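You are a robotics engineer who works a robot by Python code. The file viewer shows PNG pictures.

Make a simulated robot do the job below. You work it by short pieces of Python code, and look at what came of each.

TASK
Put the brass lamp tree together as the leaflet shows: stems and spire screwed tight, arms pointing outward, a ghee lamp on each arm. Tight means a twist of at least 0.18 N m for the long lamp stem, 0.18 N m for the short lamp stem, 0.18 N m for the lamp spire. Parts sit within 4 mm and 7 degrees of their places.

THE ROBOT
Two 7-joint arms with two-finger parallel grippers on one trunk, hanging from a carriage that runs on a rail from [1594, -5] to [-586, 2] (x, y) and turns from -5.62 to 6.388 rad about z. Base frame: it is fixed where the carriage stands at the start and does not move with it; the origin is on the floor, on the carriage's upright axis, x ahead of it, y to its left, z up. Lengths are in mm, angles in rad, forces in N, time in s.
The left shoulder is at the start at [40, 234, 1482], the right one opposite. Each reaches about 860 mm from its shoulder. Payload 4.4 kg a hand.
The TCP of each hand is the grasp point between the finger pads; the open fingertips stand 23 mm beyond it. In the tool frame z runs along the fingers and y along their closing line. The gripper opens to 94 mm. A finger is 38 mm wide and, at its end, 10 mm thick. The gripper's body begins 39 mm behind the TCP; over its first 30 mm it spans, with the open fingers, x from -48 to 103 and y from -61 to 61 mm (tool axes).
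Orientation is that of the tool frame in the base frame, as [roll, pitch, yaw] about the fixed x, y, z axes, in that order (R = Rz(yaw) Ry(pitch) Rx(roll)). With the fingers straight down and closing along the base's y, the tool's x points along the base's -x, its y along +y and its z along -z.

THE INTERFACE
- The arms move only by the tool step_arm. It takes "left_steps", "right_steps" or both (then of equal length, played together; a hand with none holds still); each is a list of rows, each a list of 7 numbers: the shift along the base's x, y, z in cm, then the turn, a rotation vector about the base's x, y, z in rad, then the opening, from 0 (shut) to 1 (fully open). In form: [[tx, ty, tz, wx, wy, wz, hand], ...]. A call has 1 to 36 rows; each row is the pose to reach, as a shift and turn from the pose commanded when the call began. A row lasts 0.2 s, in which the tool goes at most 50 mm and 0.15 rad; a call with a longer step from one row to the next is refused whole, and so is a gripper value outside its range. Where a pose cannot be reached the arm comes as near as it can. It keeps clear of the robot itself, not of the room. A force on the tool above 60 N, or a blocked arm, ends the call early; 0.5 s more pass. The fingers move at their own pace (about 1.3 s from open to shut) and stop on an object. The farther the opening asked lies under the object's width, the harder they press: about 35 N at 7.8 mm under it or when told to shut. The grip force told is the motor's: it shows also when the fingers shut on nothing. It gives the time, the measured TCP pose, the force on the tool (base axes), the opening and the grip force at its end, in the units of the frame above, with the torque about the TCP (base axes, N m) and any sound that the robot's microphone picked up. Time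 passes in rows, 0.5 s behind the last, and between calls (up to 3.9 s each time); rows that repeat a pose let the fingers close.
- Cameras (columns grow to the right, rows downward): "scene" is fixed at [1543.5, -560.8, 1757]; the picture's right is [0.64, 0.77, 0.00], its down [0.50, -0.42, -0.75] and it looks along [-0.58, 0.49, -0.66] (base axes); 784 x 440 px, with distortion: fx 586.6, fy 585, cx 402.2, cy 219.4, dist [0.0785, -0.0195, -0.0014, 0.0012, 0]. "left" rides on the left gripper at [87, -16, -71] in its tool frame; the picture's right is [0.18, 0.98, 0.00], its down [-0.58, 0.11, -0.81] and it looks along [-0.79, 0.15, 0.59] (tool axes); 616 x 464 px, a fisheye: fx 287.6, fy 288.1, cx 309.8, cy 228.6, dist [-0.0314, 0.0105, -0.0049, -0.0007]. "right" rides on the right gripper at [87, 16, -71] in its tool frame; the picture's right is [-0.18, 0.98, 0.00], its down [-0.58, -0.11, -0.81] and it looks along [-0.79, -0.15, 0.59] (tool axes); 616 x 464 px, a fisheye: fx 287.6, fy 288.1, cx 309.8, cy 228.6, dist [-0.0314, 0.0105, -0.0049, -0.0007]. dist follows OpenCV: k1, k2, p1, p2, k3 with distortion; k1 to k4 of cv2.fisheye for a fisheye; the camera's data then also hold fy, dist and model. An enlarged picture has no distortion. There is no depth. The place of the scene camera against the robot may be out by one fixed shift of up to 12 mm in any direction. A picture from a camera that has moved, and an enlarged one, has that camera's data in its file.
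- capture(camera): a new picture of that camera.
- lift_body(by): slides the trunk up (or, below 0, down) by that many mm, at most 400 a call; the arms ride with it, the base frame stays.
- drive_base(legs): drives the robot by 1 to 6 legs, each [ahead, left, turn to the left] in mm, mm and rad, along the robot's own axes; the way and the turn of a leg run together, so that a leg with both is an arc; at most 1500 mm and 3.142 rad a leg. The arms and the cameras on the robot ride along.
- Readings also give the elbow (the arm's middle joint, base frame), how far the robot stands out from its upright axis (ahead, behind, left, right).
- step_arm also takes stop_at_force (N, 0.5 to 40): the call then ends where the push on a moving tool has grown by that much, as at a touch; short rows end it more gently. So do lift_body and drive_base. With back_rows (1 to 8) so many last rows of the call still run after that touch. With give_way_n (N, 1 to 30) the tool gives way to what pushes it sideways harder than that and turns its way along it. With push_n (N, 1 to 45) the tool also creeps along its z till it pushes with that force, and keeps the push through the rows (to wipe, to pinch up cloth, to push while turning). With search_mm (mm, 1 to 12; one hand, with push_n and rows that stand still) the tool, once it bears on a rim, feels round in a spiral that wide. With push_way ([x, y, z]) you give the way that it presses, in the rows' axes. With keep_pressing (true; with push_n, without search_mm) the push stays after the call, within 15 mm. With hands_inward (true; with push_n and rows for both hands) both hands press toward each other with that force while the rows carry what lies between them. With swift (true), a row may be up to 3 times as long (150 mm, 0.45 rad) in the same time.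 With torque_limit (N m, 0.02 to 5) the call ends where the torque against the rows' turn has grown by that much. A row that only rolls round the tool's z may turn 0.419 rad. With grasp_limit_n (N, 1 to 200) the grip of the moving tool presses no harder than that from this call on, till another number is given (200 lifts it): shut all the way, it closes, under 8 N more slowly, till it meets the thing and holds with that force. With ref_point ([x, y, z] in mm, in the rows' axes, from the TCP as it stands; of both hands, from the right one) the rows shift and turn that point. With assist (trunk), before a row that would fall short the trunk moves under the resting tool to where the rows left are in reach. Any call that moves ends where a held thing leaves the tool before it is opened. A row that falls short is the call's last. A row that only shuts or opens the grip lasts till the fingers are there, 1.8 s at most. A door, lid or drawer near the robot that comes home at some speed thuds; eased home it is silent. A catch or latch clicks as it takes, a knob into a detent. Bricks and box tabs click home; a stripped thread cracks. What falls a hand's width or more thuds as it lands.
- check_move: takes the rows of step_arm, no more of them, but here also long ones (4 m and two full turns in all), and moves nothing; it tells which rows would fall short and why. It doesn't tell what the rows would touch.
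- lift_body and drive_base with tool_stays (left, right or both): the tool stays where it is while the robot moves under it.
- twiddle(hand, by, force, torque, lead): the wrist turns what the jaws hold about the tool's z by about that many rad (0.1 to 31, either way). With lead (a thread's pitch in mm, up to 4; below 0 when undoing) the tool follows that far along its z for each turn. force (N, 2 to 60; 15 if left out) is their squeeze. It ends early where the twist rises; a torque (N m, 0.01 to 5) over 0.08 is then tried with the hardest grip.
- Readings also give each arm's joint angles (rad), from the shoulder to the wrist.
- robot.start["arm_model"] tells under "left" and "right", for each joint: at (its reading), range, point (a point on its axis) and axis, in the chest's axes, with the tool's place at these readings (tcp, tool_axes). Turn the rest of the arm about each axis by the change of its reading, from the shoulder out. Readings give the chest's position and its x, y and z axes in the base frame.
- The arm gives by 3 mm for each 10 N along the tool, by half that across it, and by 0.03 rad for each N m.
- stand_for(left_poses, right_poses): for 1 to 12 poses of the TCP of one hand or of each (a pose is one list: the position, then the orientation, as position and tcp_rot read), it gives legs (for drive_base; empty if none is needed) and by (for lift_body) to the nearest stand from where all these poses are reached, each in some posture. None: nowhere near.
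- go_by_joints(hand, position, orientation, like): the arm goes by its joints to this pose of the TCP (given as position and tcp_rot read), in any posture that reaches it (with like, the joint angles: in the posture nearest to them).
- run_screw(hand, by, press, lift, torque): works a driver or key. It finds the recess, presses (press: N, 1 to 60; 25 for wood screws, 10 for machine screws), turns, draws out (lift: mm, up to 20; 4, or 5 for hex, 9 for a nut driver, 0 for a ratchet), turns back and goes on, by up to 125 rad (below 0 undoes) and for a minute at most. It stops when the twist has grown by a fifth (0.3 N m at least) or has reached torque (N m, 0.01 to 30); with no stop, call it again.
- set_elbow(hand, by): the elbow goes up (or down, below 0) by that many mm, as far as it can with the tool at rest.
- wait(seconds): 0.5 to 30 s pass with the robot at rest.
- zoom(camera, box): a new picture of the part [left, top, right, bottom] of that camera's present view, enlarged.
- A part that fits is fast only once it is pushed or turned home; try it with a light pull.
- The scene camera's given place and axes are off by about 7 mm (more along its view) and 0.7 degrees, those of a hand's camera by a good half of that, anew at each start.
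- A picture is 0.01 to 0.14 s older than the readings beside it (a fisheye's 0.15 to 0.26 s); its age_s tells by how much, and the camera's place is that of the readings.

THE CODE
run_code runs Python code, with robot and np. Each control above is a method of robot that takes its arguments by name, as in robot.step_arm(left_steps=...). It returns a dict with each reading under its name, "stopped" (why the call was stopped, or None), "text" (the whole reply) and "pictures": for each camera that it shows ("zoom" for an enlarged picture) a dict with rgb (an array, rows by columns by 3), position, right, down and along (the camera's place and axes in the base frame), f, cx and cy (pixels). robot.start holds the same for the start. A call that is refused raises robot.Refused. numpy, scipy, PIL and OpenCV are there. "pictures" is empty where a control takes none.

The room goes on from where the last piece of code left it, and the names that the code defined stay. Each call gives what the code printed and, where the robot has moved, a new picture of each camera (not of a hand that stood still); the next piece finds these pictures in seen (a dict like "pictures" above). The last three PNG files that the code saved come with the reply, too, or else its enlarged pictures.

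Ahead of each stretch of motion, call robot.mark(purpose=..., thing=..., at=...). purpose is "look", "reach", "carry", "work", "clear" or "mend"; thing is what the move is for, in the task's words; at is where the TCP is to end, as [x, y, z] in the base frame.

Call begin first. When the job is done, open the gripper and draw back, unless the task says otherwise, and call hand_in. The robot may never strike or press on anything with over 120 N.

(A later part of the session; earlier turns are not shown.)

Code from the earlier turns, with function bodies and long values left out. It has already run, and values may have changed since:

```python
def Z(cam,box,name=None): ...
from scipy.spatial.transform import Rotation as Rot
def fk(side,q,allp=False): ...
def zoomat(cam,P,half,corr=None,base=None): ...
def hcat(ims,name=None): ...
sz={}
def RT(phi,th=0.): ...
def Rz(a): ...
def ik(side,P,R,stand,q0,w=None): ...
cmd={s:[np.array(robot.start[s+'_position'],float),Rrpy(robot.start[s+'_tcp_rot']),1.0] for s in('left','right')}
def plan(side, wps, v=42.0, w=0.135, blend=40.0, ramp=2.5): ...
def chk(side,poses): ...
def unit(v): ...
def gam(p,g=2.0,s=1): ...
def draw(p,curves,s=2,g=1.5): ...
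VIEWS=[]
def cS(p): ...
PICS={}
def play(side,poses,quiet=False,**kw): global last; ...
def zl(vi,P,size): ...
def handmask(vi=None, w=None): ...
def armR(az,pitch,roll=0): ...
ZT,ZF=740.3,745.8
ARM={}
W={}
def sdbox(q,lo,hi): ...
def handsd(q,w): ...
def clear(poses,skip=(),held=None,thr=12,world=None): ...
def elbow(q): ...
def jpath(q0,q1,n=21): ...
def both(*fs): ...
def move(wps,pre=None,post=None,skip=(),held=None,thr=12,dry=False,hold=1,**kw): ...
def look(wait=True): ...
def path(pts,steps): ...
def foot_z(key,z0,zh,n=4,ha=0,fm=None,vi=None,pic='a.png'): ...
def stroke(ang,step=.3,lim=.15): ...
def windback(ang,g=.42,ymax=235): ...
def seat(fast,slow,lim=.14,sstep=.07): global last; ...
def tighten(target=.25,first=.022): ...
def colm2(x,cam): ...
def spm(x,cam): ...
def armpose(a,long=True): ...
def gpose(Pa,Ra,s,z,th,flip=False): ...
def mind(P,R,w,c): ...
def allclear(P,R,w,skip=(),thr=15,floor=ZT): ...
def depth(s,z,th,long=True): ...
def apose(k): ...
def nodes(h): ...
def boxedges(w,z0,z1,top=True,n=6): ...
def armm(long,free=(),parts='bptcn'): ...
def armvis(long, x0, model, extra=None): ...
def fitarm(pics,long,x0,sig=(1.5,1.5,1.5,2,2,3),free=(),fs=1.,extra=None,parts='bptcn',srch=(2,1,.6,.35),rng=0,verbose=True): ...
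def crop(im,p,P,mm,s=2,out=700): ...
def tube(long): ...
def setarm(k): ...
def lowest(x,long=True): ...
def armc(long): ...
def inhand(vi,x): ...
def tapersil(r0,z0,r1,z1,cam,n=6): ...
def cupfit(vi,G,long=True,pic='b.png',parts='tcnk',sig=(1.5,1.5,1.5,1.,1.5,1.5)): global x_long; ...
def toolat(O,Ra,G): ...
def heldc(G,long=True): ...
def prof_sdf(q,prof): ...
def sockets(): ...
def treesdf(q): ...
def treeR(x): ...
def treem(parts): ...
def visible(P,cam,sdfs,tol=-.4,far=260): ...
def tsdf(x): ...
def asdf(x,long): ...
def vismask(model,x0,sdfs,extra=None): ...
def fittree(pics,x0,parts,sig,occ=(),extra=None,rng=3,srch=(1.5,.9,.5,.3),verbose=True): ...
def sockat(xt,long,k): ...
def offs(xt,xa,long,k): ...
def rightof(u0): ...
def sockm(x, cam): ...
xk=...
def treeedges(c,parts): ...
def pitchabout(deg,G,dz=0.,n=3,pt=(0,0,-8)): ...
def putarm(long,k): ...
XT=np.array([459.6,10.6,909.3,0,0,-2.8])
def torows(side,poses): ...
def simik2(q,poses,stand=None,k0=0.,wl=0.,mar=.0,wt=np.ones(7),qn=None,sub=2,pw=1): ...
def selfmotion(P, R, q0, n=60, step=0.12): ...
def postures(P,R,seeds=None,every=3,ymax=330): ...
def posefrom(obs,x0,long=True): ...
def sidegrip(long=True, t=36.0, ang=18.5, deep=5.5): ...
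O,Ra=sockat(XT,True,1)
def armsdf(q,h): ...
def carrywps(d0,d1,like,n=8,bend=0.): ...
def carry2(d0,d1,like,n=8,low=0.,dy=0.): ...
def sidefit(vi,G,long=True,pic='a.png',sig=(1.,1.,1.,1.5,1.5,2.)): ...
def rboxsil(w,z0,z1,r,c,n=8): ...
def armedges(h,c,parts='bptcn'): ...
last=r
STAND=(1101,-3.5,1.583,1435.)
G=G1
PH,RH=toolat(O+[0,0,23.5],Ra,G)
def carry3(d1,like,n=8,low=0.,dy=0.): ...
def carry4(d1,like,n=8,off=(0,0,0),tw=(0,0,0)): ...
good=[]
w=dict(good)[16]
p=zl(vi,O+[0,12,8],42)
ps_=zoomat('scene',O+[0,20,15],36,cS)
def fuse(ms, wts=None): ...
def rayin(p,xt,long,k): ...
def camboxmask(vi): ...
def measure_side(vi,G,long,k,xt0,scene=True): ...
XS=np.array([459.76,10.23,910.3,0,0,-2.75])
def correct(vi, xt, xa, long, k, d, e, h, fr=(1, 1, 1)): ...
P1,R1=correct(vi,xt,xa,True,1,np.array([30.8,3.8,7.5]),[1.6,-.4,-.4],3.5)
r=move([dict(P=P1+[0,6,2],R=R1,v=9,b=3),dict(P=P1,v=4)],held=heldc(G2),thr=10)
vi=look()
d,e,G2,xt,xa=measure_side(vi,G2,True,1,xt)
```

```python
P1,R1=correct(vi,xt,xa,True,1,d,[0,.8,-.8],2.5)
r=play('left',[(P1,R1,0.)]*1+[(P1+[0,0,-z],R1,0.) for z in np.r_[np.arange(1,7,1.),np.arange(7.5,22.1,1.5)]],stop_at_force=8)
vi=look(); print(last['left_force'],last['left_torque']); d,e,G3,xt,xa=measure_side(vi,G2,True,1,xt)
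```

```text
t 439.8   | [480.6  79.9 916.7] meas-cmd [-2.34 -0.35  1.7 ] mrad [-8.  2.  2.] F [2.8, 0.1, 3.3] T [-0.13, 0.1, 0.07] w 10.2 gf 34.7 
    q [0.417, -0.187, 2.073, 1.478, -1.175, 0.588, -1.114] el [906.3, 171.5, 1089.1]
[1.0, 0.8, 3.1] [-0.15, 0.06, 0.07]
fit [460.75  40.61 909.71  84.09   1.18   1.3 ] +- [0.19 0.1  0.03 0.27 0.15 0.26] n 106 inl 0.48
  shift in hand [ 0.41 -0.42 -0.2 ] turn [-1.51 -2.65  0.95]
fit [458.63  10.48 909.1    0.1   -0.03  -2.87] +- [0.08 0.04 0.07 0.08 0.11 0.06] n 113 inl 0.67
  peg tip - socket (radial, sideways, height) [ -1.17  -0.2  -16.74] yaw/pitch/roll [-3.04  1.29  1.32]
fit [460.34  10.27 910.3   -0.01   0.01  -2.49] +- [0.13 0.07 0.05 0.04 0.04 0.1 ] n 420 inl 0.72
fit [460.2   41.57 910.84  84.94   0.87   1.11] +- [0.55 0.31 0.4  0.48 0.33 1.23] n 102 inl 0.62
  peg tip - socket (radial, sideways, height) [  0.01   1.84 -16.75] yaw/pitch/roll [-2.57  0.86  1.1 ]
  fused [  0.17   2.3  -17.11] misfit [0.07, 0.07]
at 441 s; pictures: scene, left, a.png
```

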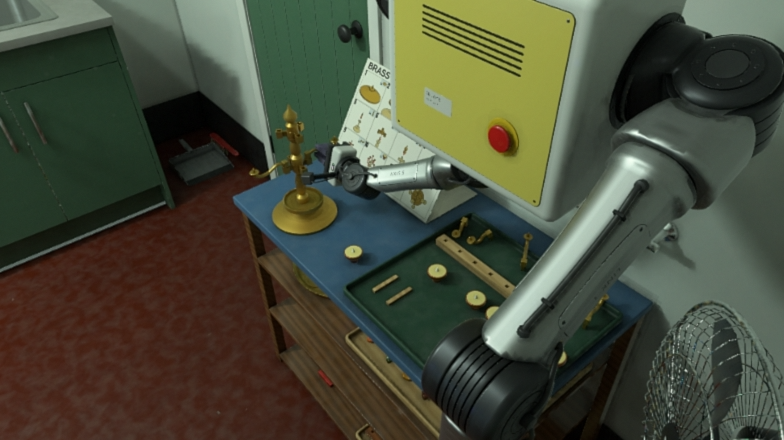

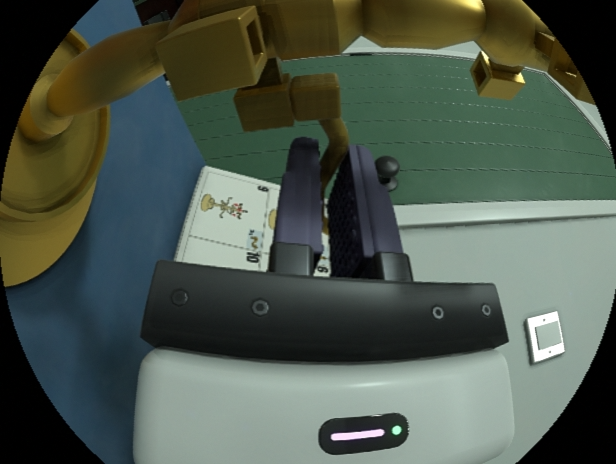

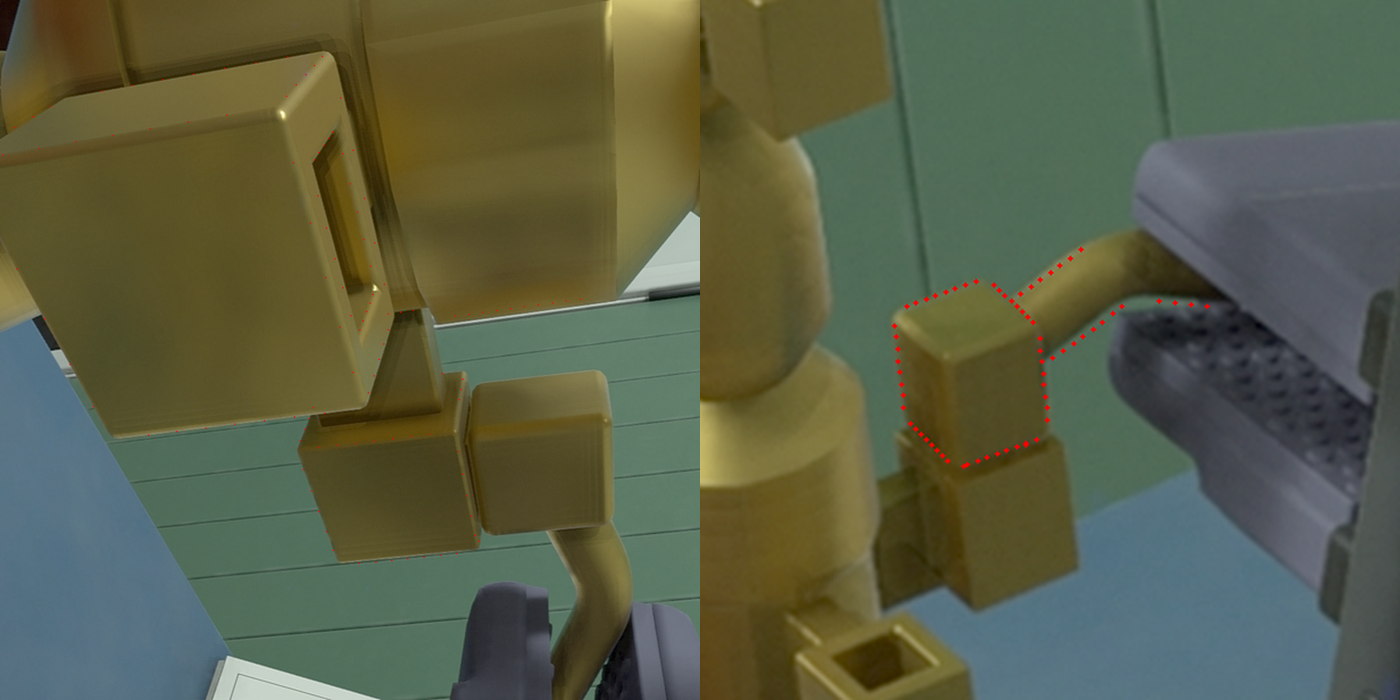

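```python
putarm(True,1); XT=np.array([459.3,10.7,909.1,0,0,-2.8])
pz=zoomat('scene',[1165,290,775],36,cS); sz['L4b']=pz
x4,i4=fitarm([pz],True,ARM['L4'],sig=(1.5,1.5,.4,2,1,2),rng=3,parts='Bptcnk'); print(lowest(x4))
p3=zoomat('scene',[952,315,775],36,cS); sz['L3b']=p3
x3,i3=fitarm([p3],True,ARM['L3'],sig=(1.5,1.5,.4,2,1,2),rng=3,parts='Bptcnk'); print(lowest(x3))
hcat([i4[0].resize((900,508)),i3[0].resize((900,508))]).save('a.png')
P4,R4=gpose(*apose('L4'),44,17,-1.5); print(allclear(P4,R4,26,floor=ZF,thr=20)); postures(P4+[8,-50,28],R4,every=4)
P2,R2=gpose(*sockat(XT,True,2),44,40,-1.5); postures(P2,R2,every=5)
```

```text
fit [1172.4   251.65  763.57   99.1    -0.21    1.41] +- [0.18 0.36 0.39 0.15 0.24 0.4 ] n 190 inl 0.51
(np.float64(746.19), np.float64(760.63))
fit [975.14 283.5  763.59 124.18   0.65  -0.02] +- [0.24 0.35 0.38 0.09 0.14 0.27] n 239 inl 0.84
(np.float64(746.26), np.float64(759.67))
('tip 11.3 cam 94.7 wall 36', [('trayrim', 'finger', 9.1), ('L4', 'finger', 9.5), ('rail', 'wrist', 11.1)])
[[   0.99   -0.24   -2.52    1.31    0.99   -0.79   -0.89  971.19  319.96 1215.47    0.05]
 [   0.84   -0.09   -2.23    1.31    0.82   -0.98   -1.08  921.48  296.33 1172.08    0.31]
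 [   0.65    0.01   -1.94    1.31    0.64   -1.14   -1.29  888.28  253.22 1130.89    0.41]
 [   0.46    0.06   -1.64    1.31    0.45   -1.26   -1.5   874.63  197.66 1097.04    0.46]
 [   0.26    0.04   -1.34    1.31    0.24   -1.34   -1.72  880.95  136.58 1073.92    0.44]
 [   0.07   -0.04   -1.04    1.31    0.02   -1.37   -1.95  906.34   76.53 1063.87    0.37]
 [  -0.09   -0.16   -0.76    1.31   -0.21   -1.34   -2.19  948.6    24.44 1068.5     0.24]
 [  -0.22   -0.33   -0.49    1.31   -0.43   -1.27   -2.43 1003.26  -12.36 1088.16    0.07]]

[[  -1.13    0.87    0.59    1.4     1.33   -0.9    -2.28  570.83 -165.12 1314.89    0.02]
 [  -0.88    0.65    0.8     1.4     1.04   -1.2    -2.42  624.81 -174.34 1235.86    0.28]
 [  -0.55    0.45    1.1     1.4     0.68   -1.5    -2.68  680.73 -127.27 1150.59    0.32]
 [  -0.28    0.36    1.35    1.4     0.34   -1.65   -2.95  708.21  -54.63 1105.71    0.06]]

[[   0.11    0.34    1.71    1.4    -0.15   -1.69    2.92  711.16   64.96 1094.17    0.08]
 [   0.38    0.41    1.97    1.4    -0.5    -1.59    2.64  688.17  144.6  1123.27    0.37]
 [   0.66    0.55    2.22    1.4    -0.82   -1.4     2.39  646.57  202.43 1181.12    0.35]
 [   0.92    0.75    2.44    1.4    -1.12   -1.13    2.19  593.75  222.19 1257.82    0.12]
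 [   2.21    1.5     2.38    1.4    -2.58   -0.23    2.59  491.01   46.74 1419.83    0.18]
 [   2.62    1.52    2.01    1.4    -2.77   -0.21    2.74  490.75   36.47 1420.83    0.1 ]]

[[  -1.09    1.66   -0.63    1.4     0.66    0.24   -0.63  491.32   52.99 1419.      0.07]
 [  -0.69    1.63   -0.97    1.4     0.44    0.21   -0.46  490.81   39.93 1420.54    0.47]
 [  -0.27    1.62   -1.36    1.4     0.29    0.2    -0.34  490.74   32.04 1421.12    0.88]
 [   0.23    1.62   -1.83    1.4     0.13    0.2    -0.2   490.84   24.05 1421.44    0.74]
 [   0.65    1.63   -2.21    1.4    -0.04    0.2    -0.06  491.14   15.94 1421.5     0.36]
 [   1.02    1.66   -2.53    1.4    -0.3     0.2     0.16  491.98    3.11 1421.03    0.04]
 [   2.23    2.46   -2.37    1.4    -2.05    1.16    0.75  616.48 -175.97 1248.23    0.1 ]]
at 441 s; pictures: a.png
```

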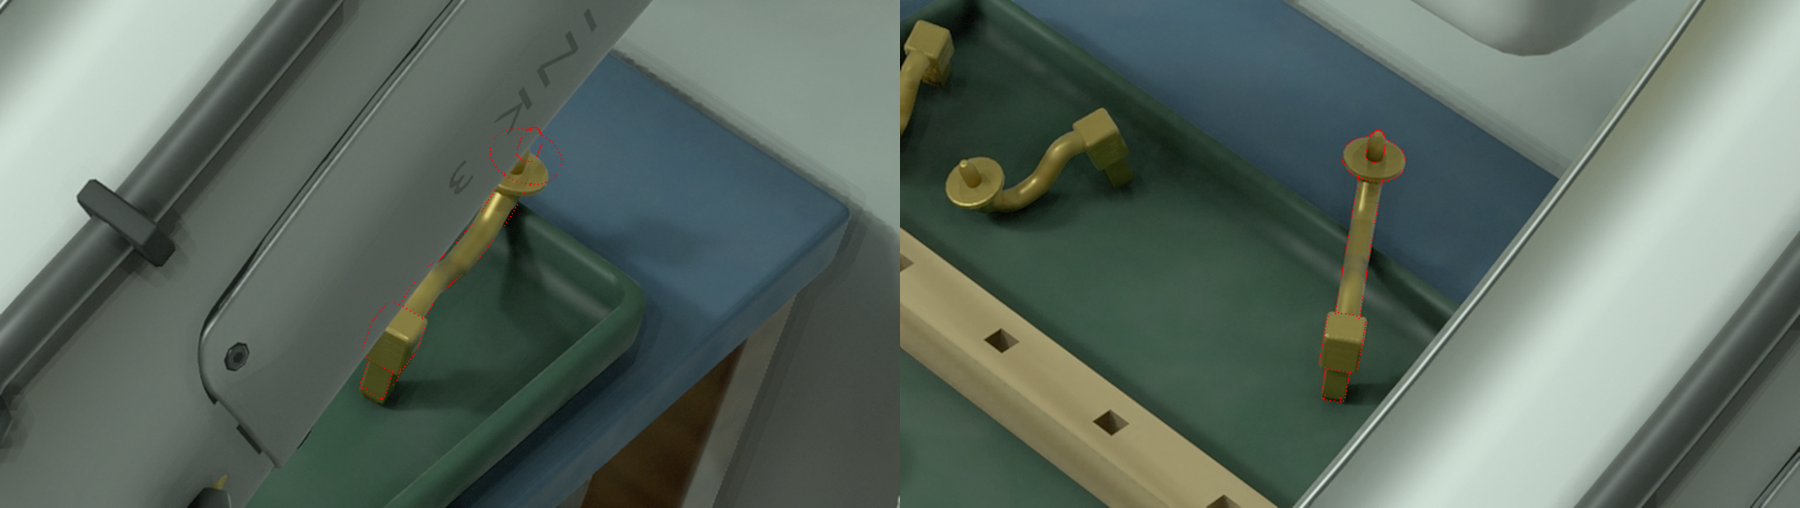

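```python
ims=[]
for p,nm in ((sz['L4'],'scene'),(PICS['L4'][1][1],'v9'),(PICS['L4'][2][1],'v25')):
    best=None
    for pit in (3,5,7):
        x,im=fitarm([p],True,[1171.5,252,763.6,99.2,pit,0],sig=(2,2,.5,2,2,2),rng=4,parts='Bptcnk'); 
        if pit==5: keepim=im[0]; xk=x
    ims.append(crop(keepim,p,xk[:3]+armR(*xk[3:6])@[40,0,8],55,out=600))
hcat(ims).save('a.png')
```

```text
fit [1177.33  257.25  763.61  100.56    5.79   -0.21] +- [0.19 0.42 0.48 0.07 0.13 0.23] n 242 inl 0.82
fit [1177.33  257.25  763.62  100.56    5.8    -0.19] +- [0.19 0.42 0.48 0.07 0.13 0.23] n 243 inl 0.82
fit [1177.33  257.25  763.63  100.57    5.82   -0.19] +- [0.19 0.42 0.48 0.07 0.13 0.23] n 243 inl 0.82
fit [1173.83  252.21  763.85  100.59    5.73    0.01] +- [0.27 0.28 0.25 0.17 0.11 0.25] n 185 inl 0.89
fit [1173.94  252.31  763.76  100.67    5.69    0.03] +- [0.28 0.28 0.26 0.17 0.12 0.25] n 185 inl 0.88
fit [1175.26  257.11  763.57  100.5     6.85    0.69] +- [0.31 0.34 0.29 0.18 0.13 0.34] n 181 inl 0.54
fit [1172.7   249.63  763.7    99.37    6.27    0.48] +- [0.58 0.37 0.29 0.23 0.12 0.31] n 253 inl 0.79
fit [1172.92  249.77  763.61   99.44    6.25    0.48] +- [0.59 0.38 0.29 0.23 0.12 0.32] n 252 inl 0.77
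fit [1173.46  250.12  763.38   99.62    6.19    0.49] +- [0.58 0.37 0.29 0.24 0.12 0.32] n 252 inl 0.8
at 441 s; pictures: a.png
```

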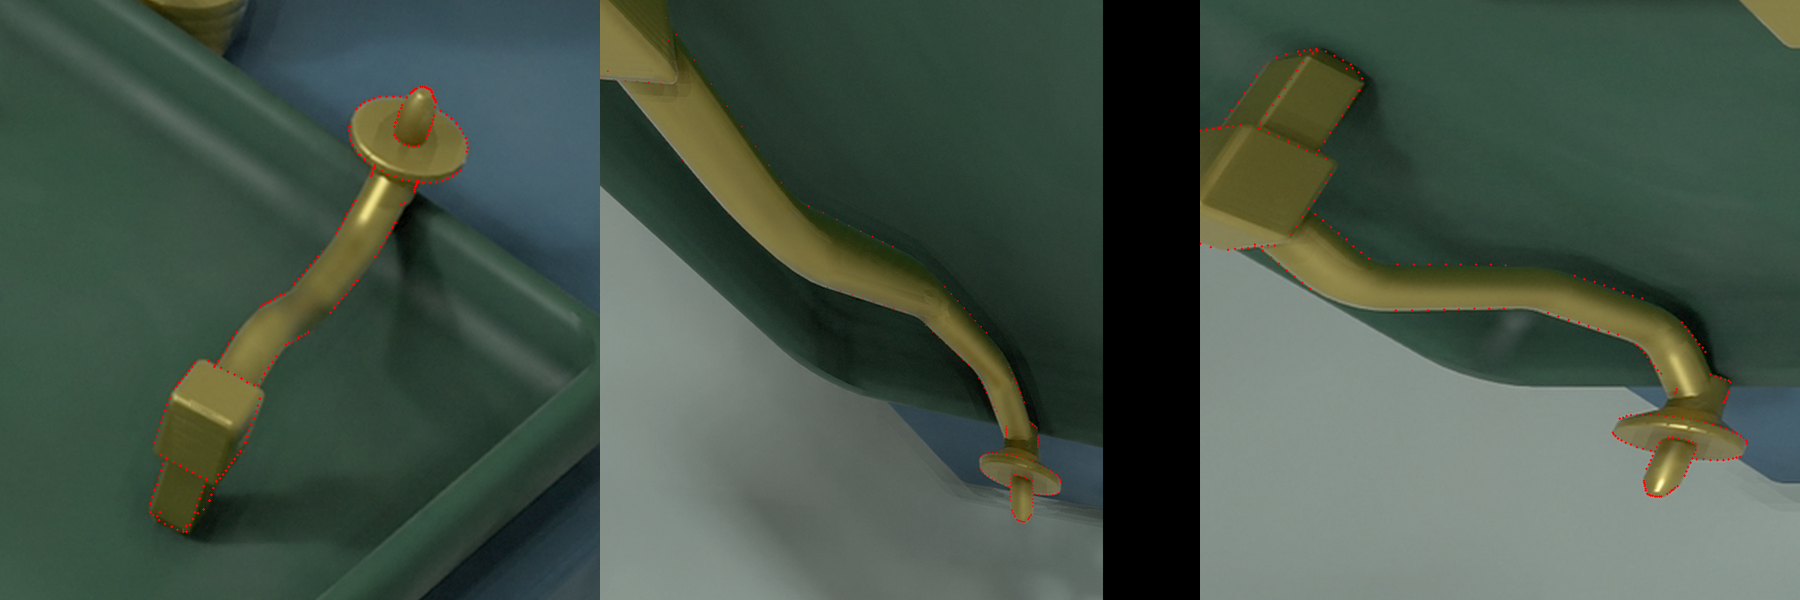

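```python
ARM['L4']=[1174.,252.,763.7,100.5,5.8,0.]; ARM['L3']=list(x3[:6]); setarm('L4'); setarm('L3')
def links(q):
    p,r,pts,ax=fk('left',q,True); Rc=Rz(STAND[2]); T=np.array([STAND[0],STAND[1],STAND[3]]); return pts@Rc.T+T,ax@Rc.T
pts,ax=links(last['left_joint angles']); print(pts.round(),ax.round(2))
p=cS(Z('scene',[300,110,520,235])); cur_=[]
def tubeout(a,b,r,cam): 
    u=unit(b-a); n=unit(np.cross(u,cam-a)); return np.r_[np.linspace(a,b,25)+r*n,np.linspace(a,b,25)-r*n]
cam=p['position']; n1=unit(np.cross([0,0,1],cam-pts[5])); n2=unit(np.cross(n1,cam-pts[5])); t=np.linspace(0,6.28,60)[:,None]
draw(p,[tubeout(pts[4],pts[5],45,cam),pts[5]+66*(np.cos(t)*n1+np.sin(t)*n2),np.linspace(pts[5]-60*ax[5],pts[5]+60*ax[5],13),pts[3:6]],2).save('a.png')
```

```text
[[ 939.   35. 1435.]
 [ 866.   34. 1435.]
 [ 887.   79. 1334.]
 [ 907.  172. 1088.]
 [ 828.  150. 1017.]
 [ 644.   73.  922.]
 [ 589.   75.  920.]] [[ 1.    0.01  0.  ]
 [-0.01  0.91  0.41]
 [-0.18 -0.4   0.9 ]
 [-0.48  0.83  0.27]
 [ 0.83  0.35  0.43]
 [ 0.05  0.72 -0.69]
 [ 1.   -0.04  0.03]]
at 441 s; pictures: a.png
```

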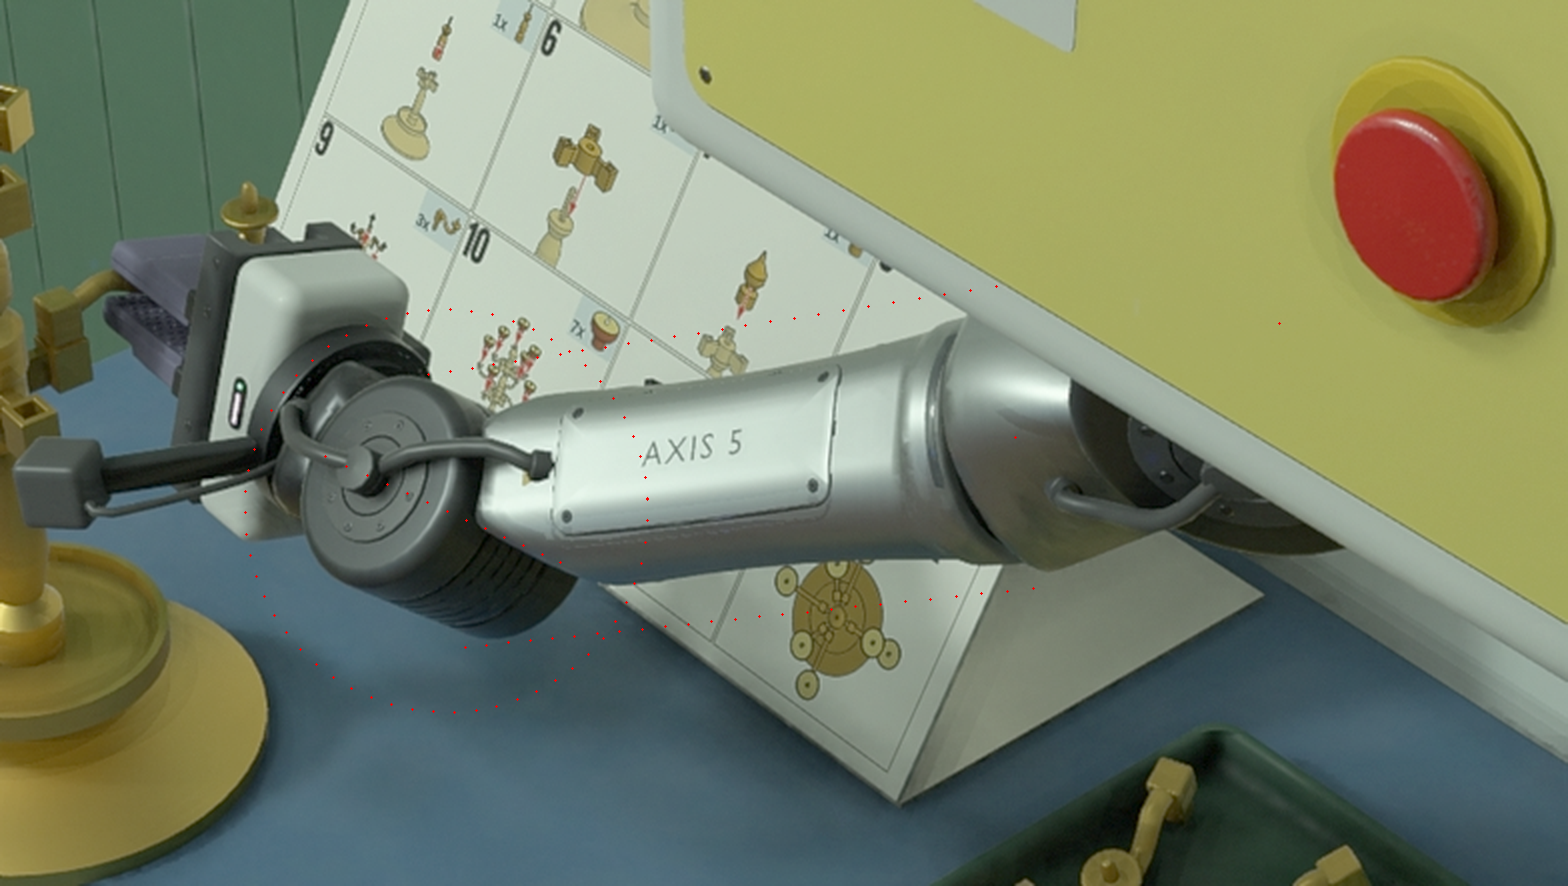

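```python
def linksd(q,c):
    pts,ax=links(q); d=c-pts[5]; a=d@ax[5]; r=np.linalg.norm(d-a[:,None]*ax[5],axis=1); A=np.c_[r,0*r,a]
    wr=np.minimum(sdbox(A,[-99,-99,-47],[37,99,47]),sdbox(A,[-99,-99,-63],[14,99,0]))
    def cap(p0,p1,r0,r1):
        t=np.clip((c-p0)@(p1-p0)/((p1-p0)@(p1-p0)),0,1); return np.linalg.norm(c-p0-t[:,None]*(p1-p0),axis=1)-(r0+(r1-r0)*t)
    return {'wrist':np.minimum(wr,cap(pts[5],pts[6],35,40)),'fore':np.minimum(cap(pts[5],pts[4],32,40),cap(pts[4],pts[3],45,75))}
def linkclear(qs,thr=30,keys=None):
    res={}
    for i,q in enumerate(qs):
        for k,c in W.items():
            if keys and k not in keys: continue
            if c[:,2].max()<800: continue
            for part,d in linksd(q,c[::3]).items():
                if d.min()<res.get((k,part),(1e9,))[0]: res[(k,part)]=(d.min(),i)
    el=np.array([elbow(q) for q in qs]); print('  links:',[(k,p,round(float(v),1),i) for (k,p),(v,i) in sorted(res.items(),key=lambda t:t[1][0]) if v<thr],'elbow y max',el[:,1].max().round(),'q2 min',np.array(qs)[:,1].min().round(2))
for s,z,th in((44,18,-4),(44,18,-2),(46,18,-4)):
    P4,R4=gpose(*apose('L4'),s,z,th); print((s,z,th),depth(s,z,th),allclear(P4,R4,22,floor=ZF,thr=20,skip=('L4',)))
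    for like in([.46,.06,-1.64,1.2,.45,-1.2,-1.5],[.07,-.04,-1.04,1.2,0,-1.3,-1.95],[-.1,-.16,-.76,1.2,-.2,-1.3,-2.2]): linkclear([ik('left',P4,R4,STAND,like)[0]],40)
    P2,R2=gpose(*sockat(XT,True,2),s,z,th); print('  socket',allclear(P2,R2,22,thr=20)[1],allclear(P2+[0,0,21],R2,8,thr=20)[1])
    for like in([-.88,.65,.8,1.4,1.04,-1.2,-2.42],[-.55,.45,1.1,1.4,.68,-1.5,-2.68]): linkclear([ik('left',P2,R2,STAND,like)[0]],40)
qn=np.array(last['left_joint angles']); P0,R0,_=cmd['left']
P4,R4=gpose(*apose('L4'),44,18,-4); PPRE=P4+[10,-58,30]
def flipwps(Pa,Ra,qa,Pb,Rb,like,n=8,off=(0,0,0),tw=(0,0,0),v=40):
    qb,e,el=ik('left',Pb,Rb,STAND,like); jp=jpath(qa,qb,n+1); A,B=Pa-162*Ra[:,2],Pb-162*Rb[:,2]; w=[]
    for i,(p,R,_) in enumerate(jp[1:]):
        t=(i+1)/n; s=np.sin(np.pi*t); R=Rot.from_rotvec(s*np.array(tw,float)).as_matrix()@R
        w.append(dict(P=A+(B-A)*t+162*R[:,2]+s*np.array(off),R=R if i<n-1 else Rb,v=v,b=0))
    return w
Pr=P0+[32,10,4]; qr=ik('left',Pr,R0,STAND,qn)[0]
for Pm,fm,like in (([660,20,820],-170,[-.45,-.15,.8,1.7,.2,-1.2,-2.2]),([660,20,820],-140,[-.45,-.15,.8,1.7,.2,-1.2,-1.7]),([650,-20,810],-150,[-.55,-.05,.6,1.7,.3,-1.1,-1.7]),([660,40,810],-150,[0,-.33,1.5,1.7,0,-1.2,-2.4])):
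    Pm=np.array(Pm,float); w=[dict(P=Pr,R=R0,v=20,b=10)]+flipwps(Pr,R0,qr,Pm,RT(fm),like)+[dict(P=[850,110,830],R=RT((fm-260)/2),b=80),dict(P=PPRE+[-60,-25,15],R=R4,b=30),dict(P=PPRE,v=25)]
    ps=plan('left',w); print(Pm,fm,len(ps),chk('left',ps)); clear([(p,R,.3) for p,R,_ in ps],(),None,15); qs=simik2(qn,ps); print('   ',qs[-1]); linkclear(qs)
```

```text
(44, 18, -4) [18.9, 13.5, 7.9, 6.1, 4.6] ('tip 7.8 cam 85.3 wall 31', [('rail', 'wrist', -0.1), ('trayrim', 'finger', 9.3)])
  links: [('rail', 'wrist', 2.1, 0), ('rail', 'fore', 33.9, 0)] elbow y max 212.0 q2 min -0.01
  links: [('rail', 'wrist', 6.2, 0), ('rail', 'fore', 33.9, 0)] elbow y max 120.0 q2 min -0.1
  links: [('rail', 'wrist', 7.3, 0), ('rail', 'fore', 33.9, 0)] elbow y max 83.0 q2 min -0.21
  socket [('spire', 'wrist', 0.2), ('hub3', 'box', 4.5), ('ss', 'box', 8.5), ('spire', 'box', 8.7), ('spire', 'flange', 10.2), ('hub3', 'flange', 17.1), ('hub3', 'body', 18.1), ('hub4', 'finger', 19.8)] [('hub3', 'box', 5.6), ('spire', 'wrist', 9.1), ('spire', 'box', 9.3), ('ss', 'box', 10.6), ('spire', 'flange', 11.7), ('hub3', 'body', 19.5)]
  links: [('spire', 'wrist', 12.9, 0), ('hub3', 'wrist', 20.4, 0), ('spire', 'fore', 20.6, 0), ('ss', 'wrist', 28.6, 0)] elbow y max -169.0 q2 min 0.63
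  links: [('spire', 'fore', 2.0, 0), ('spire', 'wrist', 13.3, 0), ('hub3', 'wrist', 20.4, 0), ('ss', 'wrist', 28.6, 0)] elbow y max -123.0 q2 min 0.43
(44, 18, -2) [18.3, 13.3, 8.0, 6.6, 5.3] ('tip 7.2 cam 81.8 wall 28', [('rail', 'wrist', -5.6), ('trayrim', 'finger', 9.8)])
  links: [('rail', 'wrist', -2.2, 0), ('rail', 'fore', 28.4, 0)] elbow y max 213.0 q2 min -0.01
  links: [('rail', 'wrist', 1.5, 0), ('rail', 'fore', 28.4, 0)] elbow y max 122.0 q2 min -0.11
  links: [('rail', 'wrist', 2.0, 0), ('rail', 'fore', 28.4, 0)] elbow y max 87.0 q2 min -0.22
  socket [('spire', 'wrist', 5.6), ('hub3', 'box', 6.7), ('ss', 'box', 10.7), ('spire', 'box', 11.5), ('spire', 'flange', 14.3), ('hub4', 'finger', 19.2), ('hub3', 'flange', 19.9)] [('hub3', 'box', 7.3), ('spire', 'box', 11.2), ('ss', 'box', 12.7), ('spire', 'wrist', 14.0), ('spire', 'flange', 15.0)]
  links: [('spire', 'wrist', 17.0, 0), ('hub3', 'wrist', 23.2, 0), ('spire', 'fore', 24.2, 0), ('ss', 'wrist', 32.3, 0)] elbow y max -166.0 q2 min 0.64
  links: [('spire', 'fore', 4.0, 0), ('spire', 'wrist', 17.0, 0), ('hub3', 'wrist', 23.2, 0), ('ss', 'wrist', 32.3, 0)] elbow y max -120.0 q2 min 0.44
(46, 18, -4) [17.8, 12.4, 7.7, 5.9, 4.7] ('tip 7.6 cam 85.1 wall 29', [('rail', 'wrist', -2.0), ('trayrim', 'finger', 7.4)])
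  links: [('rail', 'wrist', 0.3, 0), ('rail', 'fore', 32.0, 0)] elbow y max 213.0 q2 min -0.01
  links: [('rail', 'wrist', 4.2, 0), ('rail', 'fore', 32.0, 0)] elbow y max 121.0 q2 min -0.11
  links: [('rail', 'wrist', 5.3, 0), ('rail', 'fore', 32.0, 0)] elbow y max 84.0 q2 min -0.21
  socket [('spire', 'wrist', 2.1), ('hub3', 'box', 6.0), ('ss', 'box', 10.5), ('spire', 'box', 10.7), ('spire', 'flange', 12.2), ('hub3', 'flange', 18.2)] [('hub3', 'box', 7.3), ('spire', 'wrist', 10.7), ('spire', 'box', 11.3), ('ss', 'box', 12.5), ('spire', 'flange', 13.7)]
  links: [('spire', 'wrist', 14.5, 0), ('spire', 'fore', 21.8, 0), ('hub3', 'wrist', 21.8, 0), ('ss', 'wrist', 30.6, 0)] elbow y max -168.0 q2 min 0.64
  links: [('spire', 'fore', 2.6, 0), ('spire', 'wrist', 15.3, 0), ('hub3', 'wrist', 21.8, 0), ('ss', 'wrist', 30.6, 0)] elbow y max -122.0 q2 min 0.43
[660.  20. 820.] -170 34 left hand would fall short: row 13, 14, 15, 16, 17, 18, 19, 20, 21, 22, 23, 24, 25, 26, 27, 28, 29, 30, 31, 32, 33, 34 (row 13: joint 3, 5 at its end (1 is at the shoulder); short by 14.0 mm and 0.14 rad; another posture of the arm reaches the last pose; with assist the robot looks for a place from which the rows are in reach)
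  clearances: [('hub4', 'finger', 1.9, 4), ('arm11', 'finger', 4.1, 0), ('L4', 'finger', 7.2, 32)] rows 34
    [ 0.25  0.03 -1.32  1.29 -2.85  1.34  1.41]
  links: [] elbow y max 188.0 q2 min -0.39
[660.  20. 820.] -140 35 left hand would fall short: row 11, 12, 13, 14, 15, 16, 17, 18, 19, 20, 21, 22, 23, 24, 25, 26, 27, 28, 29, 30, 31, 32, 33, 34, 35 (row 11: joint 3, 5 at its end (1 is at the shoulder); short by 6.0 mm and 0.07 rad; another posture of the arm reaches the last pose; with assist the robot looks for a place from which the rows are in reach)
  clearances: [('hub4', 'finger', 3.7, 4), ('arm11', 'finger', 4.1, 0), ('L4', 'finger', 7.2, 33)] rows 35
    [ 0.27  0.03 -1.35  1.29 -2.83  1.34  1.44]
  links: [] elbow y max 212.0 q2 min -0.4
[650. -20. 810.] -150 34 left hand would fall short: row 12, 13, 14, 15, 16, 17, 18, 19, 20, 21, 22, 23, 24, 25, 26, 27, 28, 29, 30, 31, 32, 33, 34 (row 12: joint 5 at its end (1 is at the shoulder); short by 8.0 mm and 0.052 rad; another posture of the arm reaches the last pose; with assist the robot looks for a place from which the rows are in reach)
  clearances: [('hub4', 'finger', 0.3, 4), ('arm11', 'finger', 4.1, 0), ('L4', 'finger', 7.2, 32), ('ss', 'finger', 12.8, 4), ('ls', 'finger', 13.9, 4), ('lamp1', 'finger', 14.6, 16)] rows 34
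    [ 0.26  0.03 -1.33  1.29 -2.84  1.34  1.42]
  links: [] elbow y max 185.0 q2 min -0.4
[660.  40. 810.] -150 35 left hand would fall short: row 11, 12, 13, 14, 15, 16, 17, 18, 19, 20, 21, 22, 23, 24, 25, 26, 27, 28, 29, 30, 31, 32, 33, 34, 35 (row 11: joint 3, 5 at its end (1 is at the shoulder); short by 3.0 mm and 0.035 rad; another posture of the arm reaches the last pose; with assist the robot looks for a place from which the rows are in reach)
  clearances: [('hub4', 'finger', -0.1, 6), ('arm11', 'finger', 4.1, 0), ('L4', 'finger', 7.2, 33), ('lamp1', 'finger', 14.4, 15)] rows 35
    [-0.24 -0.4  -0.38  1.29 -0.47 -1.27 -2.5 ]
  links: [] elbow y max 194.0 q2 min -0.4
at 441 s; pictures: scene
```

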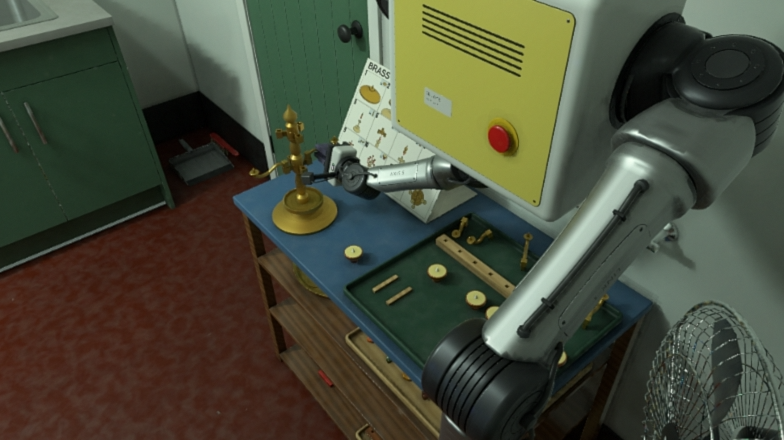

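```python
P4,R4=gpose(*apose('L4'),30,18,-10); PPRE=P4+[4,-22,34]; print(P4,allclear(P4,R4,26,floor=ZF,thr=25),allclear(PPRE,R4,30,floor=ZF,thr=25))
def jeval(qa,qb,thr=30,g=.3,held=None):
    jp=jpath(qa,qb,25); Pp=np.array([p for p,_,_ in jp]); u=unit(Pp[-1]-Pp[0]); dev=np.linalg.norm((Pp-Pp[0])-((Pp-Pp[0])@u)[:,None]*u,axis=1).max()
    print('   q',np.round(qb,2),'dev',dev.round(),'zmin',Pp[:,2].min().round(),'ymax',Pp[:,1].max().round(),Pp[::4].round().tolist()); clear([(p,R,g) for p,R,_ in jp],(),held,thr); linkclear([np.array(qa)+(np.array(qb)-qa)*t for t in np.linspace(0,1,13)],thr)
for dr in([45,25,5],[60,60,0]):
  Pr=P0+dr; qr=ik('left',Pr,R0,STAND,[.55,-.25,2.2,1.65,-1.3,.7,-1.05])[0]; print('from',Pr.round(),qr.round(2))
  for Pm,fm,like in (([900,120,850],-200,[-.5,-.1,0,1.7,0,-1.2,-2.]),([900,0,850],-180,[-.7,-.2,-.1,1.7,0,-1.,-1.6]),([800,-40,860],-170,[-.8,-.1,.3,1.8,.1,-1.,-1.8]),([1000,60,850],-210,[-.5,-.1,-.6,1.7,-.3,-1.2,-1.6])):
    qb,e,el=ik('left',np.array(Pm,float),RT(fm),STAND,like); print(Pm,fm,round(e,1)); jeval(qr,qb)
```

```text
[1168.23  283.14  778.58] ('tip 8.4 cam 96.7 wall 53', [('L4', 'finger', 7.5), ('trayrim', 'finger', 18.9)]) ('tip 42.4 cam 130.7 wall 75', [('rail', 'cam', 9.4), ('L4', 'finger', 13.0)])
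from [528. 105. 920.] [ 0.57 -0.24  2.23  1.56 -1.27  0.71 -1.11]
[900, 120, 850] -200 0.0
   q [-0.71 -0.12 -0.01  2.   -0.1  -1.29 -1.97] dev 140.0 zmin 849.0 ymax 245.0 [[528.0, 105.0, 920.0], [453.0, 99.0, 981.0], [427.0, 140.0, 1015.0], [459.0, 202.0, 1001.0], [555.0, 243.0, 944.0], [712.0, 222.0, 875.0], [900.0, 120.0, 850.0]]
  clearances: [('hub3', 'cam', 1.7, 5), ('arm11', 'finger', 4.3, 2), ('spire', 'cam', 4.4, 7), ('arm11', 'body', 11.2, 6), ('ss', 'cam', 24.3, 6), ('leaflet', 'finger', 27.2, 19), ('hub3', 'finger', 28.2, 5), ('arm11', 'box', 28.8, 4), ('hub3', 'body', 29.0, 6), ('hub4', 'finger', 29.9, 1)] rows 25
  links: [] elbow y max 216.0 q2 min -0.24
[900, 0, 850] -180 0.0
   q [-1.   -0.11 -0.01  2.03 -0.08 -1.03 -1.62] dev 85.0 zmin 844.0 ymax 174.0 [[528.0, 105.0, 920.0], [453.0, 82.0, 986.0], [428.0, 110.0, 1021.0], [459.0, 156.0, 1002.0], [554.0, 174.0, 936.0], [709.0, 124.0, 863.0], [900.0, 0.0, 850.0]]
  clearances: [('spire', 'cam', -4.9, 8), ('hub3', 'cam', 6.3, 5), ('hub3', 'finger', 6.8, 5), ('hub3', 'body', 8.1, 7), ('arm11', 'finger', 9.4, 2), ('ss', 'body', 16.6, 6), ('ss', 'cam', 22.2, 7), ('arm11', 'body', 24.9, 4), ('hub4', 'finger', 26.1, 1), ('ss', 'finger', 27.4, 5), ('spire', 'body', 27.4, 6), ('arm11', 'box', 28.3, 5)] rows 25
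  links: [] elbow y max 216.0 q2 min -0.24
[800, -40, 860] -170 0.0
   q [-1.05 -0.13  0.31  2.03  0.24 -1.   -1.81] dev 129.0 zmin 858.0 ymax 105.0 [[528.0, 105.0, 920.0], [460.0, 51.0, 980.0], [428.0, 47.0, 1017.0], [437.0, 71.0, 1008.0], [501.0, 85.0, 953.0], [626.0, 52.0, 884.0], [800.0, -40.0, 860.0]]
  clearances: [('hub3', 'body', -15.3, 7), ('spire', 'body', -9.5, 9), ('ss', 'body', -8.9, 8), ('hub3', 'finger', -7.0, 7), ('spire', 'finger', -6.5, 8), ('ss', 'finger', -6.1, 5), ('arm11', 'finger', 2.1, 2), ('hub3', 'cam', 11.6, 8), ('spire', 'cam', 13.2, 14), ('hub3', 'flange', 15.1, 10), ('arm11', 'body', 19.8, 5), ('hub4', 'finger', 21.9, 1), ('hub4', 'body', 22.5, 3), ('hub3', 'box', 25.3, 8), ('hub3', 'wrist', 25.8, 9)] rows 25
  links: [('hub3', 'wrist', 4.3, 4), ('spire', 'wrist', 25.6, 5)] elbow y max 216.0 q2 min -0.24
[1000, 60, 850] -210 0.0
   q [-0.74  0.1  -0.49  1.96 -0.27 -1.26 -1.59] dev 244.0 zmin 842.0 ymax 339.0 [[528.0, 105.0, 920.0], [432.0, 132.0, 1004.0], [412.0, 214.0, 1052.0], [475.0, 304.0, 1033.0], [618.0, 338.0, 953.0], [811.0, 258.0, 864.0], [1000.0, 60.0, 850.0]]
  clearances: [('leaflet', 'finger', -6.7, 17), ('hub3', 'cam', -3.3, 4), ('arm11', 'finger', -1.6, 2), ('spire', 'cam', 2.4, 5), ('rail', 'finger', 2.5, 17), ('leaflet', 'body', 5.6, 16), ('leaflet', 'box', 6.0, 16), ('arm11', 'body', 8.7, 4), ('ss', 'cam', 19.0, 4)] rows 25
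  links: [] elbow y max 216.0 q2 min -0.24
from [543. 140. 915.] [ 0.63 -0.26  2.25  1.53 -1.24  0.74 -1.22]
[900, 120, 850] -200 0.0
   q [-0.71 -0.12 -0.01  2.   -0.1  -1.29 -1.97] dev 117.0 zmin 849.0 ymax 253.0 [[543.0, 140.0, 915.0], [463.0, 122.0, 973.0], [432.0, 155.0, 1009.0], [460.0, 213.0, 1000.0], [555.0, 252.0, 944.0], [712.0, 228.0, 876.0], [900.0, 120.0, 850.0]]
  clearances: [('arm11', 'finger', -4.8, 3), ('hub3', 'cam', 8.0, 5), ('arm11', 'body', 12.0, 6), ('spire', 'cam', 17.4, 7), ('leaflet', 'finger', 22.0, 19)] rows 25
  links: [] elbow y max 237.0 q2 min -0.26
[900, 0, 850] -180 0.0
   q [-1.   -0.11 -0.01  2.03 -0.08 -1.03 -1.62] dev 101.0 zmin 844.0 ymax 183.0 [[543.0, 140.0, 915.0], [462.0, 104.0, 977.0], [432.0, 123.0, 1015.0], [460.0, 165.0, 1000.0], [554.0, 182.0, 936.0], [708.0, 130.0, 863.0], [900.0, 0.0, 850.0]]
  clearances: [('spire', 'cam', -2.3, 8), ('arm11', 'finger', -1.5, 2), ('hub3', 'cam', 2.4, 6), ('arm11', 'body', 16.7, 7), ('ss', 'cam', 20.8, 7), ('hub3', 'body', 22.2, 7), ('hub3', 'finger', 28.0, 6)] rows 25
  links: [] elbow y max 237.0 q2 min -0.26
[800, -40, 860] -170 0.0
   q [-1.05 -0.13  0.31  2.03  0.24 -1.   -1.81] dev 155.0 zmin 858.0 ymax 140.0 [[543.0, 140.0, 915.0], [470.0, 73.0, 970.0], [433.0, 60.0, 1009.0], [439.0, 79.0, 1003.0], [501.0, 92.0, 951.0], [626.0, 57.0, 884.0], [800.0, -40.0, 860.0]]
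  clearances: [('hub3', 'finger', -7.0, 8), ('ss', 'body', -5.0, 9), ('hub3', 'body', -4.6, 9), ('spire', 'body', 0.6, 9), ('ss', 'finger', 2.3, 7), ('spire', 'finger', 6.8, 9), ('arm11', 'finger', 8.8, 2), ('spire', 'cam', 8.9, 13), ('hub3', 'cam', 11.0, 16), ('hub3', 'flange', 17.8, 10), ('arm11', 'body', 19.7, 6), ('hub4', 'body', 29.9, 4)] rows 25
  links: [('hub3', 'wrist', 15.9, 5)] elbow y max 237.0 q2 min -0.26
[1000, 60, 850] -210 0.0
   q [-0.74  0.1  -0.49  1.96 -0.27 -1.26 -1.59] dev 222.0 zmin 842.0 ymax 348.0 [[543.0, 140.0, 915.0], [440.0, 154.0, 997.0], [415.0, 227.0, 1050.0], [476.0, 315.0, 1036.0], [617.0, 347.0, 956.0], [810.0, 264.0, 865.0], [1000.0, 60.0, 850.0]]
  clearances: [('leaflet', 'finger', -7.0, 16), ('rail', 'finger', -4.2, 17), ('arm11', 'finger', -4.0, 2), ('leaflet', 'body', -0.1, 16), ('leaflet', 'box', 1.0, 16), ('arm11', 'body', 13.9, 4), ('hub3', 'cam', 14.4, 4), ('spire', 'cam', 22.6, 5), ('rail', 'body', 27.6, 18)] rows 25
  links: [] elbow y max 237.0 q2 min -0.26
at 441 s; pictures: none, as the robot has not moved
```

```python
def qpose(q): return jpath(q,q,2)[0][:2]
def cand(dr,Wm,q6e,Pv,fv,Pt,ft,Pm,fm):
    Pr=P0+dr; qr=simik2(qn,[(P0+np.array(dr)*t,R0,0) for t in(.3,.6,1)])[-1]; w=[dict(P=Pr,R=R0,v=24,b=12)]; W0=Pr-162*R0[:,2]; n=5
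    for i in range(1,n+1):
        t=i/n; Wt=W0+(np.array(Wm)-W0)*t; qq=qr.copy(); qq[5]=qr[5]+(q6e-qr[5])*t; Rq=qpose(qq)[1]; w.append(dict(P=Wt+162*Rq[:,2],R=Rq,b=0))
    w+=[dict(P=Pv,R=RT(fv),b=30),dict(P=Pt,R=RT(ft),b=40),dict(P=Pm,R=RT(fm),b=80),dict(P=PPRE+[-50,-35,12],R=R4,b=30),dict(P=PPRE,v=25)]
    return w
res=[]
for args in [([35,20,4],[675,110,960],-.4,[640,80,815],-115,[640,50,815],-190,[850,120,830],-235),([35,20,4],[675,110,960],-.4,[630,70,815],-130,[620,30,815],-200,[850,130,830],-240),([35,20,4],[670,110,950],-.3,[620,60,810],-130,[610,20,810],-215,[830,130,830],-245),([35,20,4],[670,110,950],-.3,[620,60,810],-130,[680,-40,815],-200,[900,-20,830],-235)]:
    w=cand(*args); ps=plan('left',w); t=''
    full=torows('left',ps); sub=[full[int(i)] for i in np.linspace(0,len(full)-1,36)]; t=robot.check_move(left_steps=sub)['text']
    print(args,len(ps),t); clear([(p,R,.3) for p,R,_ in ps],(),None,20); qs=simik2(qn,ps); print('   ',qs[-1],np.array([elbow(q) for q in qs])[::5,1].round()); linkclear(qs); res.append(w)
```

```text
([35, 20, 4], [675, 110, 960], -0.4, [640, 80, 815], -115, [640, 50, 815], -190, [850, 120, 830], -235) 44 left hand would fall short: row 10, 11, 12, 13, 14, 15, 16, 17, 18, 19, 20, 21, 22, 23, 24, 25, 26, 27, 28, 29, 30, 31, 32, 33, 34, 35, 36 (row 10: joint 3, 5 at its end (1 is at the shoulder); short by 21.0 mm and 0.279 rad; another posture of the arm reaches the last pose; with assist the robot looks for a place from which the rows are in reach)
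  clearances: [('arm11', 'finger', 2.4, 0), ('rail', 'cam', 9.4, 43), ('L4', 'finger', 11.8, 42), ('hub4', 'finger', 12.3, 0)] rows 44
    [-0.23 -0.4  -0.38  1.3  -0.53 -1.21 -2.48] [ 175.  194.  152.  100.   49.  -14. -116. -134.  -65.]
  links: [] elbow y max 200.0 q2 min -0.4
([35, 20, 4], [675, 110, 960], -0.4, [630, 70, 815], -130, [620, 30, 815], -200, [850, 130, 830], -240) 44 left hand would fall short: row 9, 10, 11, 12, 13, 14, 15, 16, 17, 18, 19, 20, 21, 22, 23, 24, 25, 26, 27, 28, 29, 30, 31, 32, 33, 34, 35, 36 (row 9: joint 3, 5 at its end (1 is at the shoulder); short by 5.0 mm and 0.052 rad; another posture of the arm reaches the last pose; with assist the robot looks for a place from which the rows are in reach)
  clearances: [('arm11', 'finger', 2.4, 0), ('hub4', 'cam', 7.6, 24), ('rail', 'cam', 9.4, 43), ('L4', 'finger', 11.8, 42), ('hub4', 'finger', 12.4, 0)] rows 44
    [-0.23 -0.4  -0.38  1.3  -0.53 -1.21 -2.48] [ 175.  192.  148.   78.   24.  -42. -142. -131.  -66.]
  links: [] elbow y max 200.0 q2 min -0.4
([35, 20, 4], [670, 110, 950], -0.3, [620, 60, 810], -130, [610, 20, 810], -215, [830, 130, 830], -245) 46 left hand would fall short: row 9, 10, 11, 12, 13, 14, 15, 16, 17, 18, 19, 20, 21, 22, 23, 24, 25, 26, 27, 28, 29, 30, 31, 32, 33, 34, 35, 36 (row 9: joint 3, 5 at its end (1 is at the shoulder); short by 3.0 mm and 0.07 rad; another posture of the arm reaches the last pose; with assist the robot looks for a place from which the rows are in reach)
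  clearances: [('hub4', 'cam', -3.6, 24), ('arm11', 'finger', 2.4, 0), ('rail', 'cam', 9.4, 45), ('L4', 'finger', 11.8, 44), ('hub4', 'finger', 12.3, 0)] rows 46
    [-0.23 -0.4  -0.38  1.3  -0.53 -1.21 -2.48] [ 175.  198.  127.   51.   -3.  -65. -172. -153. -100.  -15.]
  links: [] elbow y max 201.0 q2 min -0.4
([35, 20, 4], [670, 110, 950], -0.3, [620, 60, 810], -130, [680, -40, 815], -200, [900, -20, 830], -235) 44 left hand would fall short: row 10, 11, 12, 13, 14, 15, 16, 17, 18, 19, 20, 21, 22, 23, 24, 25, 26, 27, 28, 29, 30, 31, 32, 33, 34, 35, 36 (row 10: joint 3, 5 at its end (1 is at the shoulder); short by 11.0 mm and 0.209 rad; another posture of the arm reaches the last pose; with assist the robot looks for a place from which the rows are in reach)
  clearances: [('arm11', 'finger', 2.4, 0), ('rail', 'cam', 9.4, 43), ('L4', 'finger', 11.8, 42), ('lamp1', 'finger', 11.9, 24), ('hub4', 'finger', 12.3, 0), ('lamp4', 'finger', 19.1, 36)] rows 44
    [-0.23 -0.4  -0.38  1.3  -0.53 -1.21 -2.48] [ 175.  198.  127.   51.  -13. -100. -223. -189.  -66.]
  links: [] elbow y max 201.0 q2 min -0.4
at 441 s; pictures: scene
```

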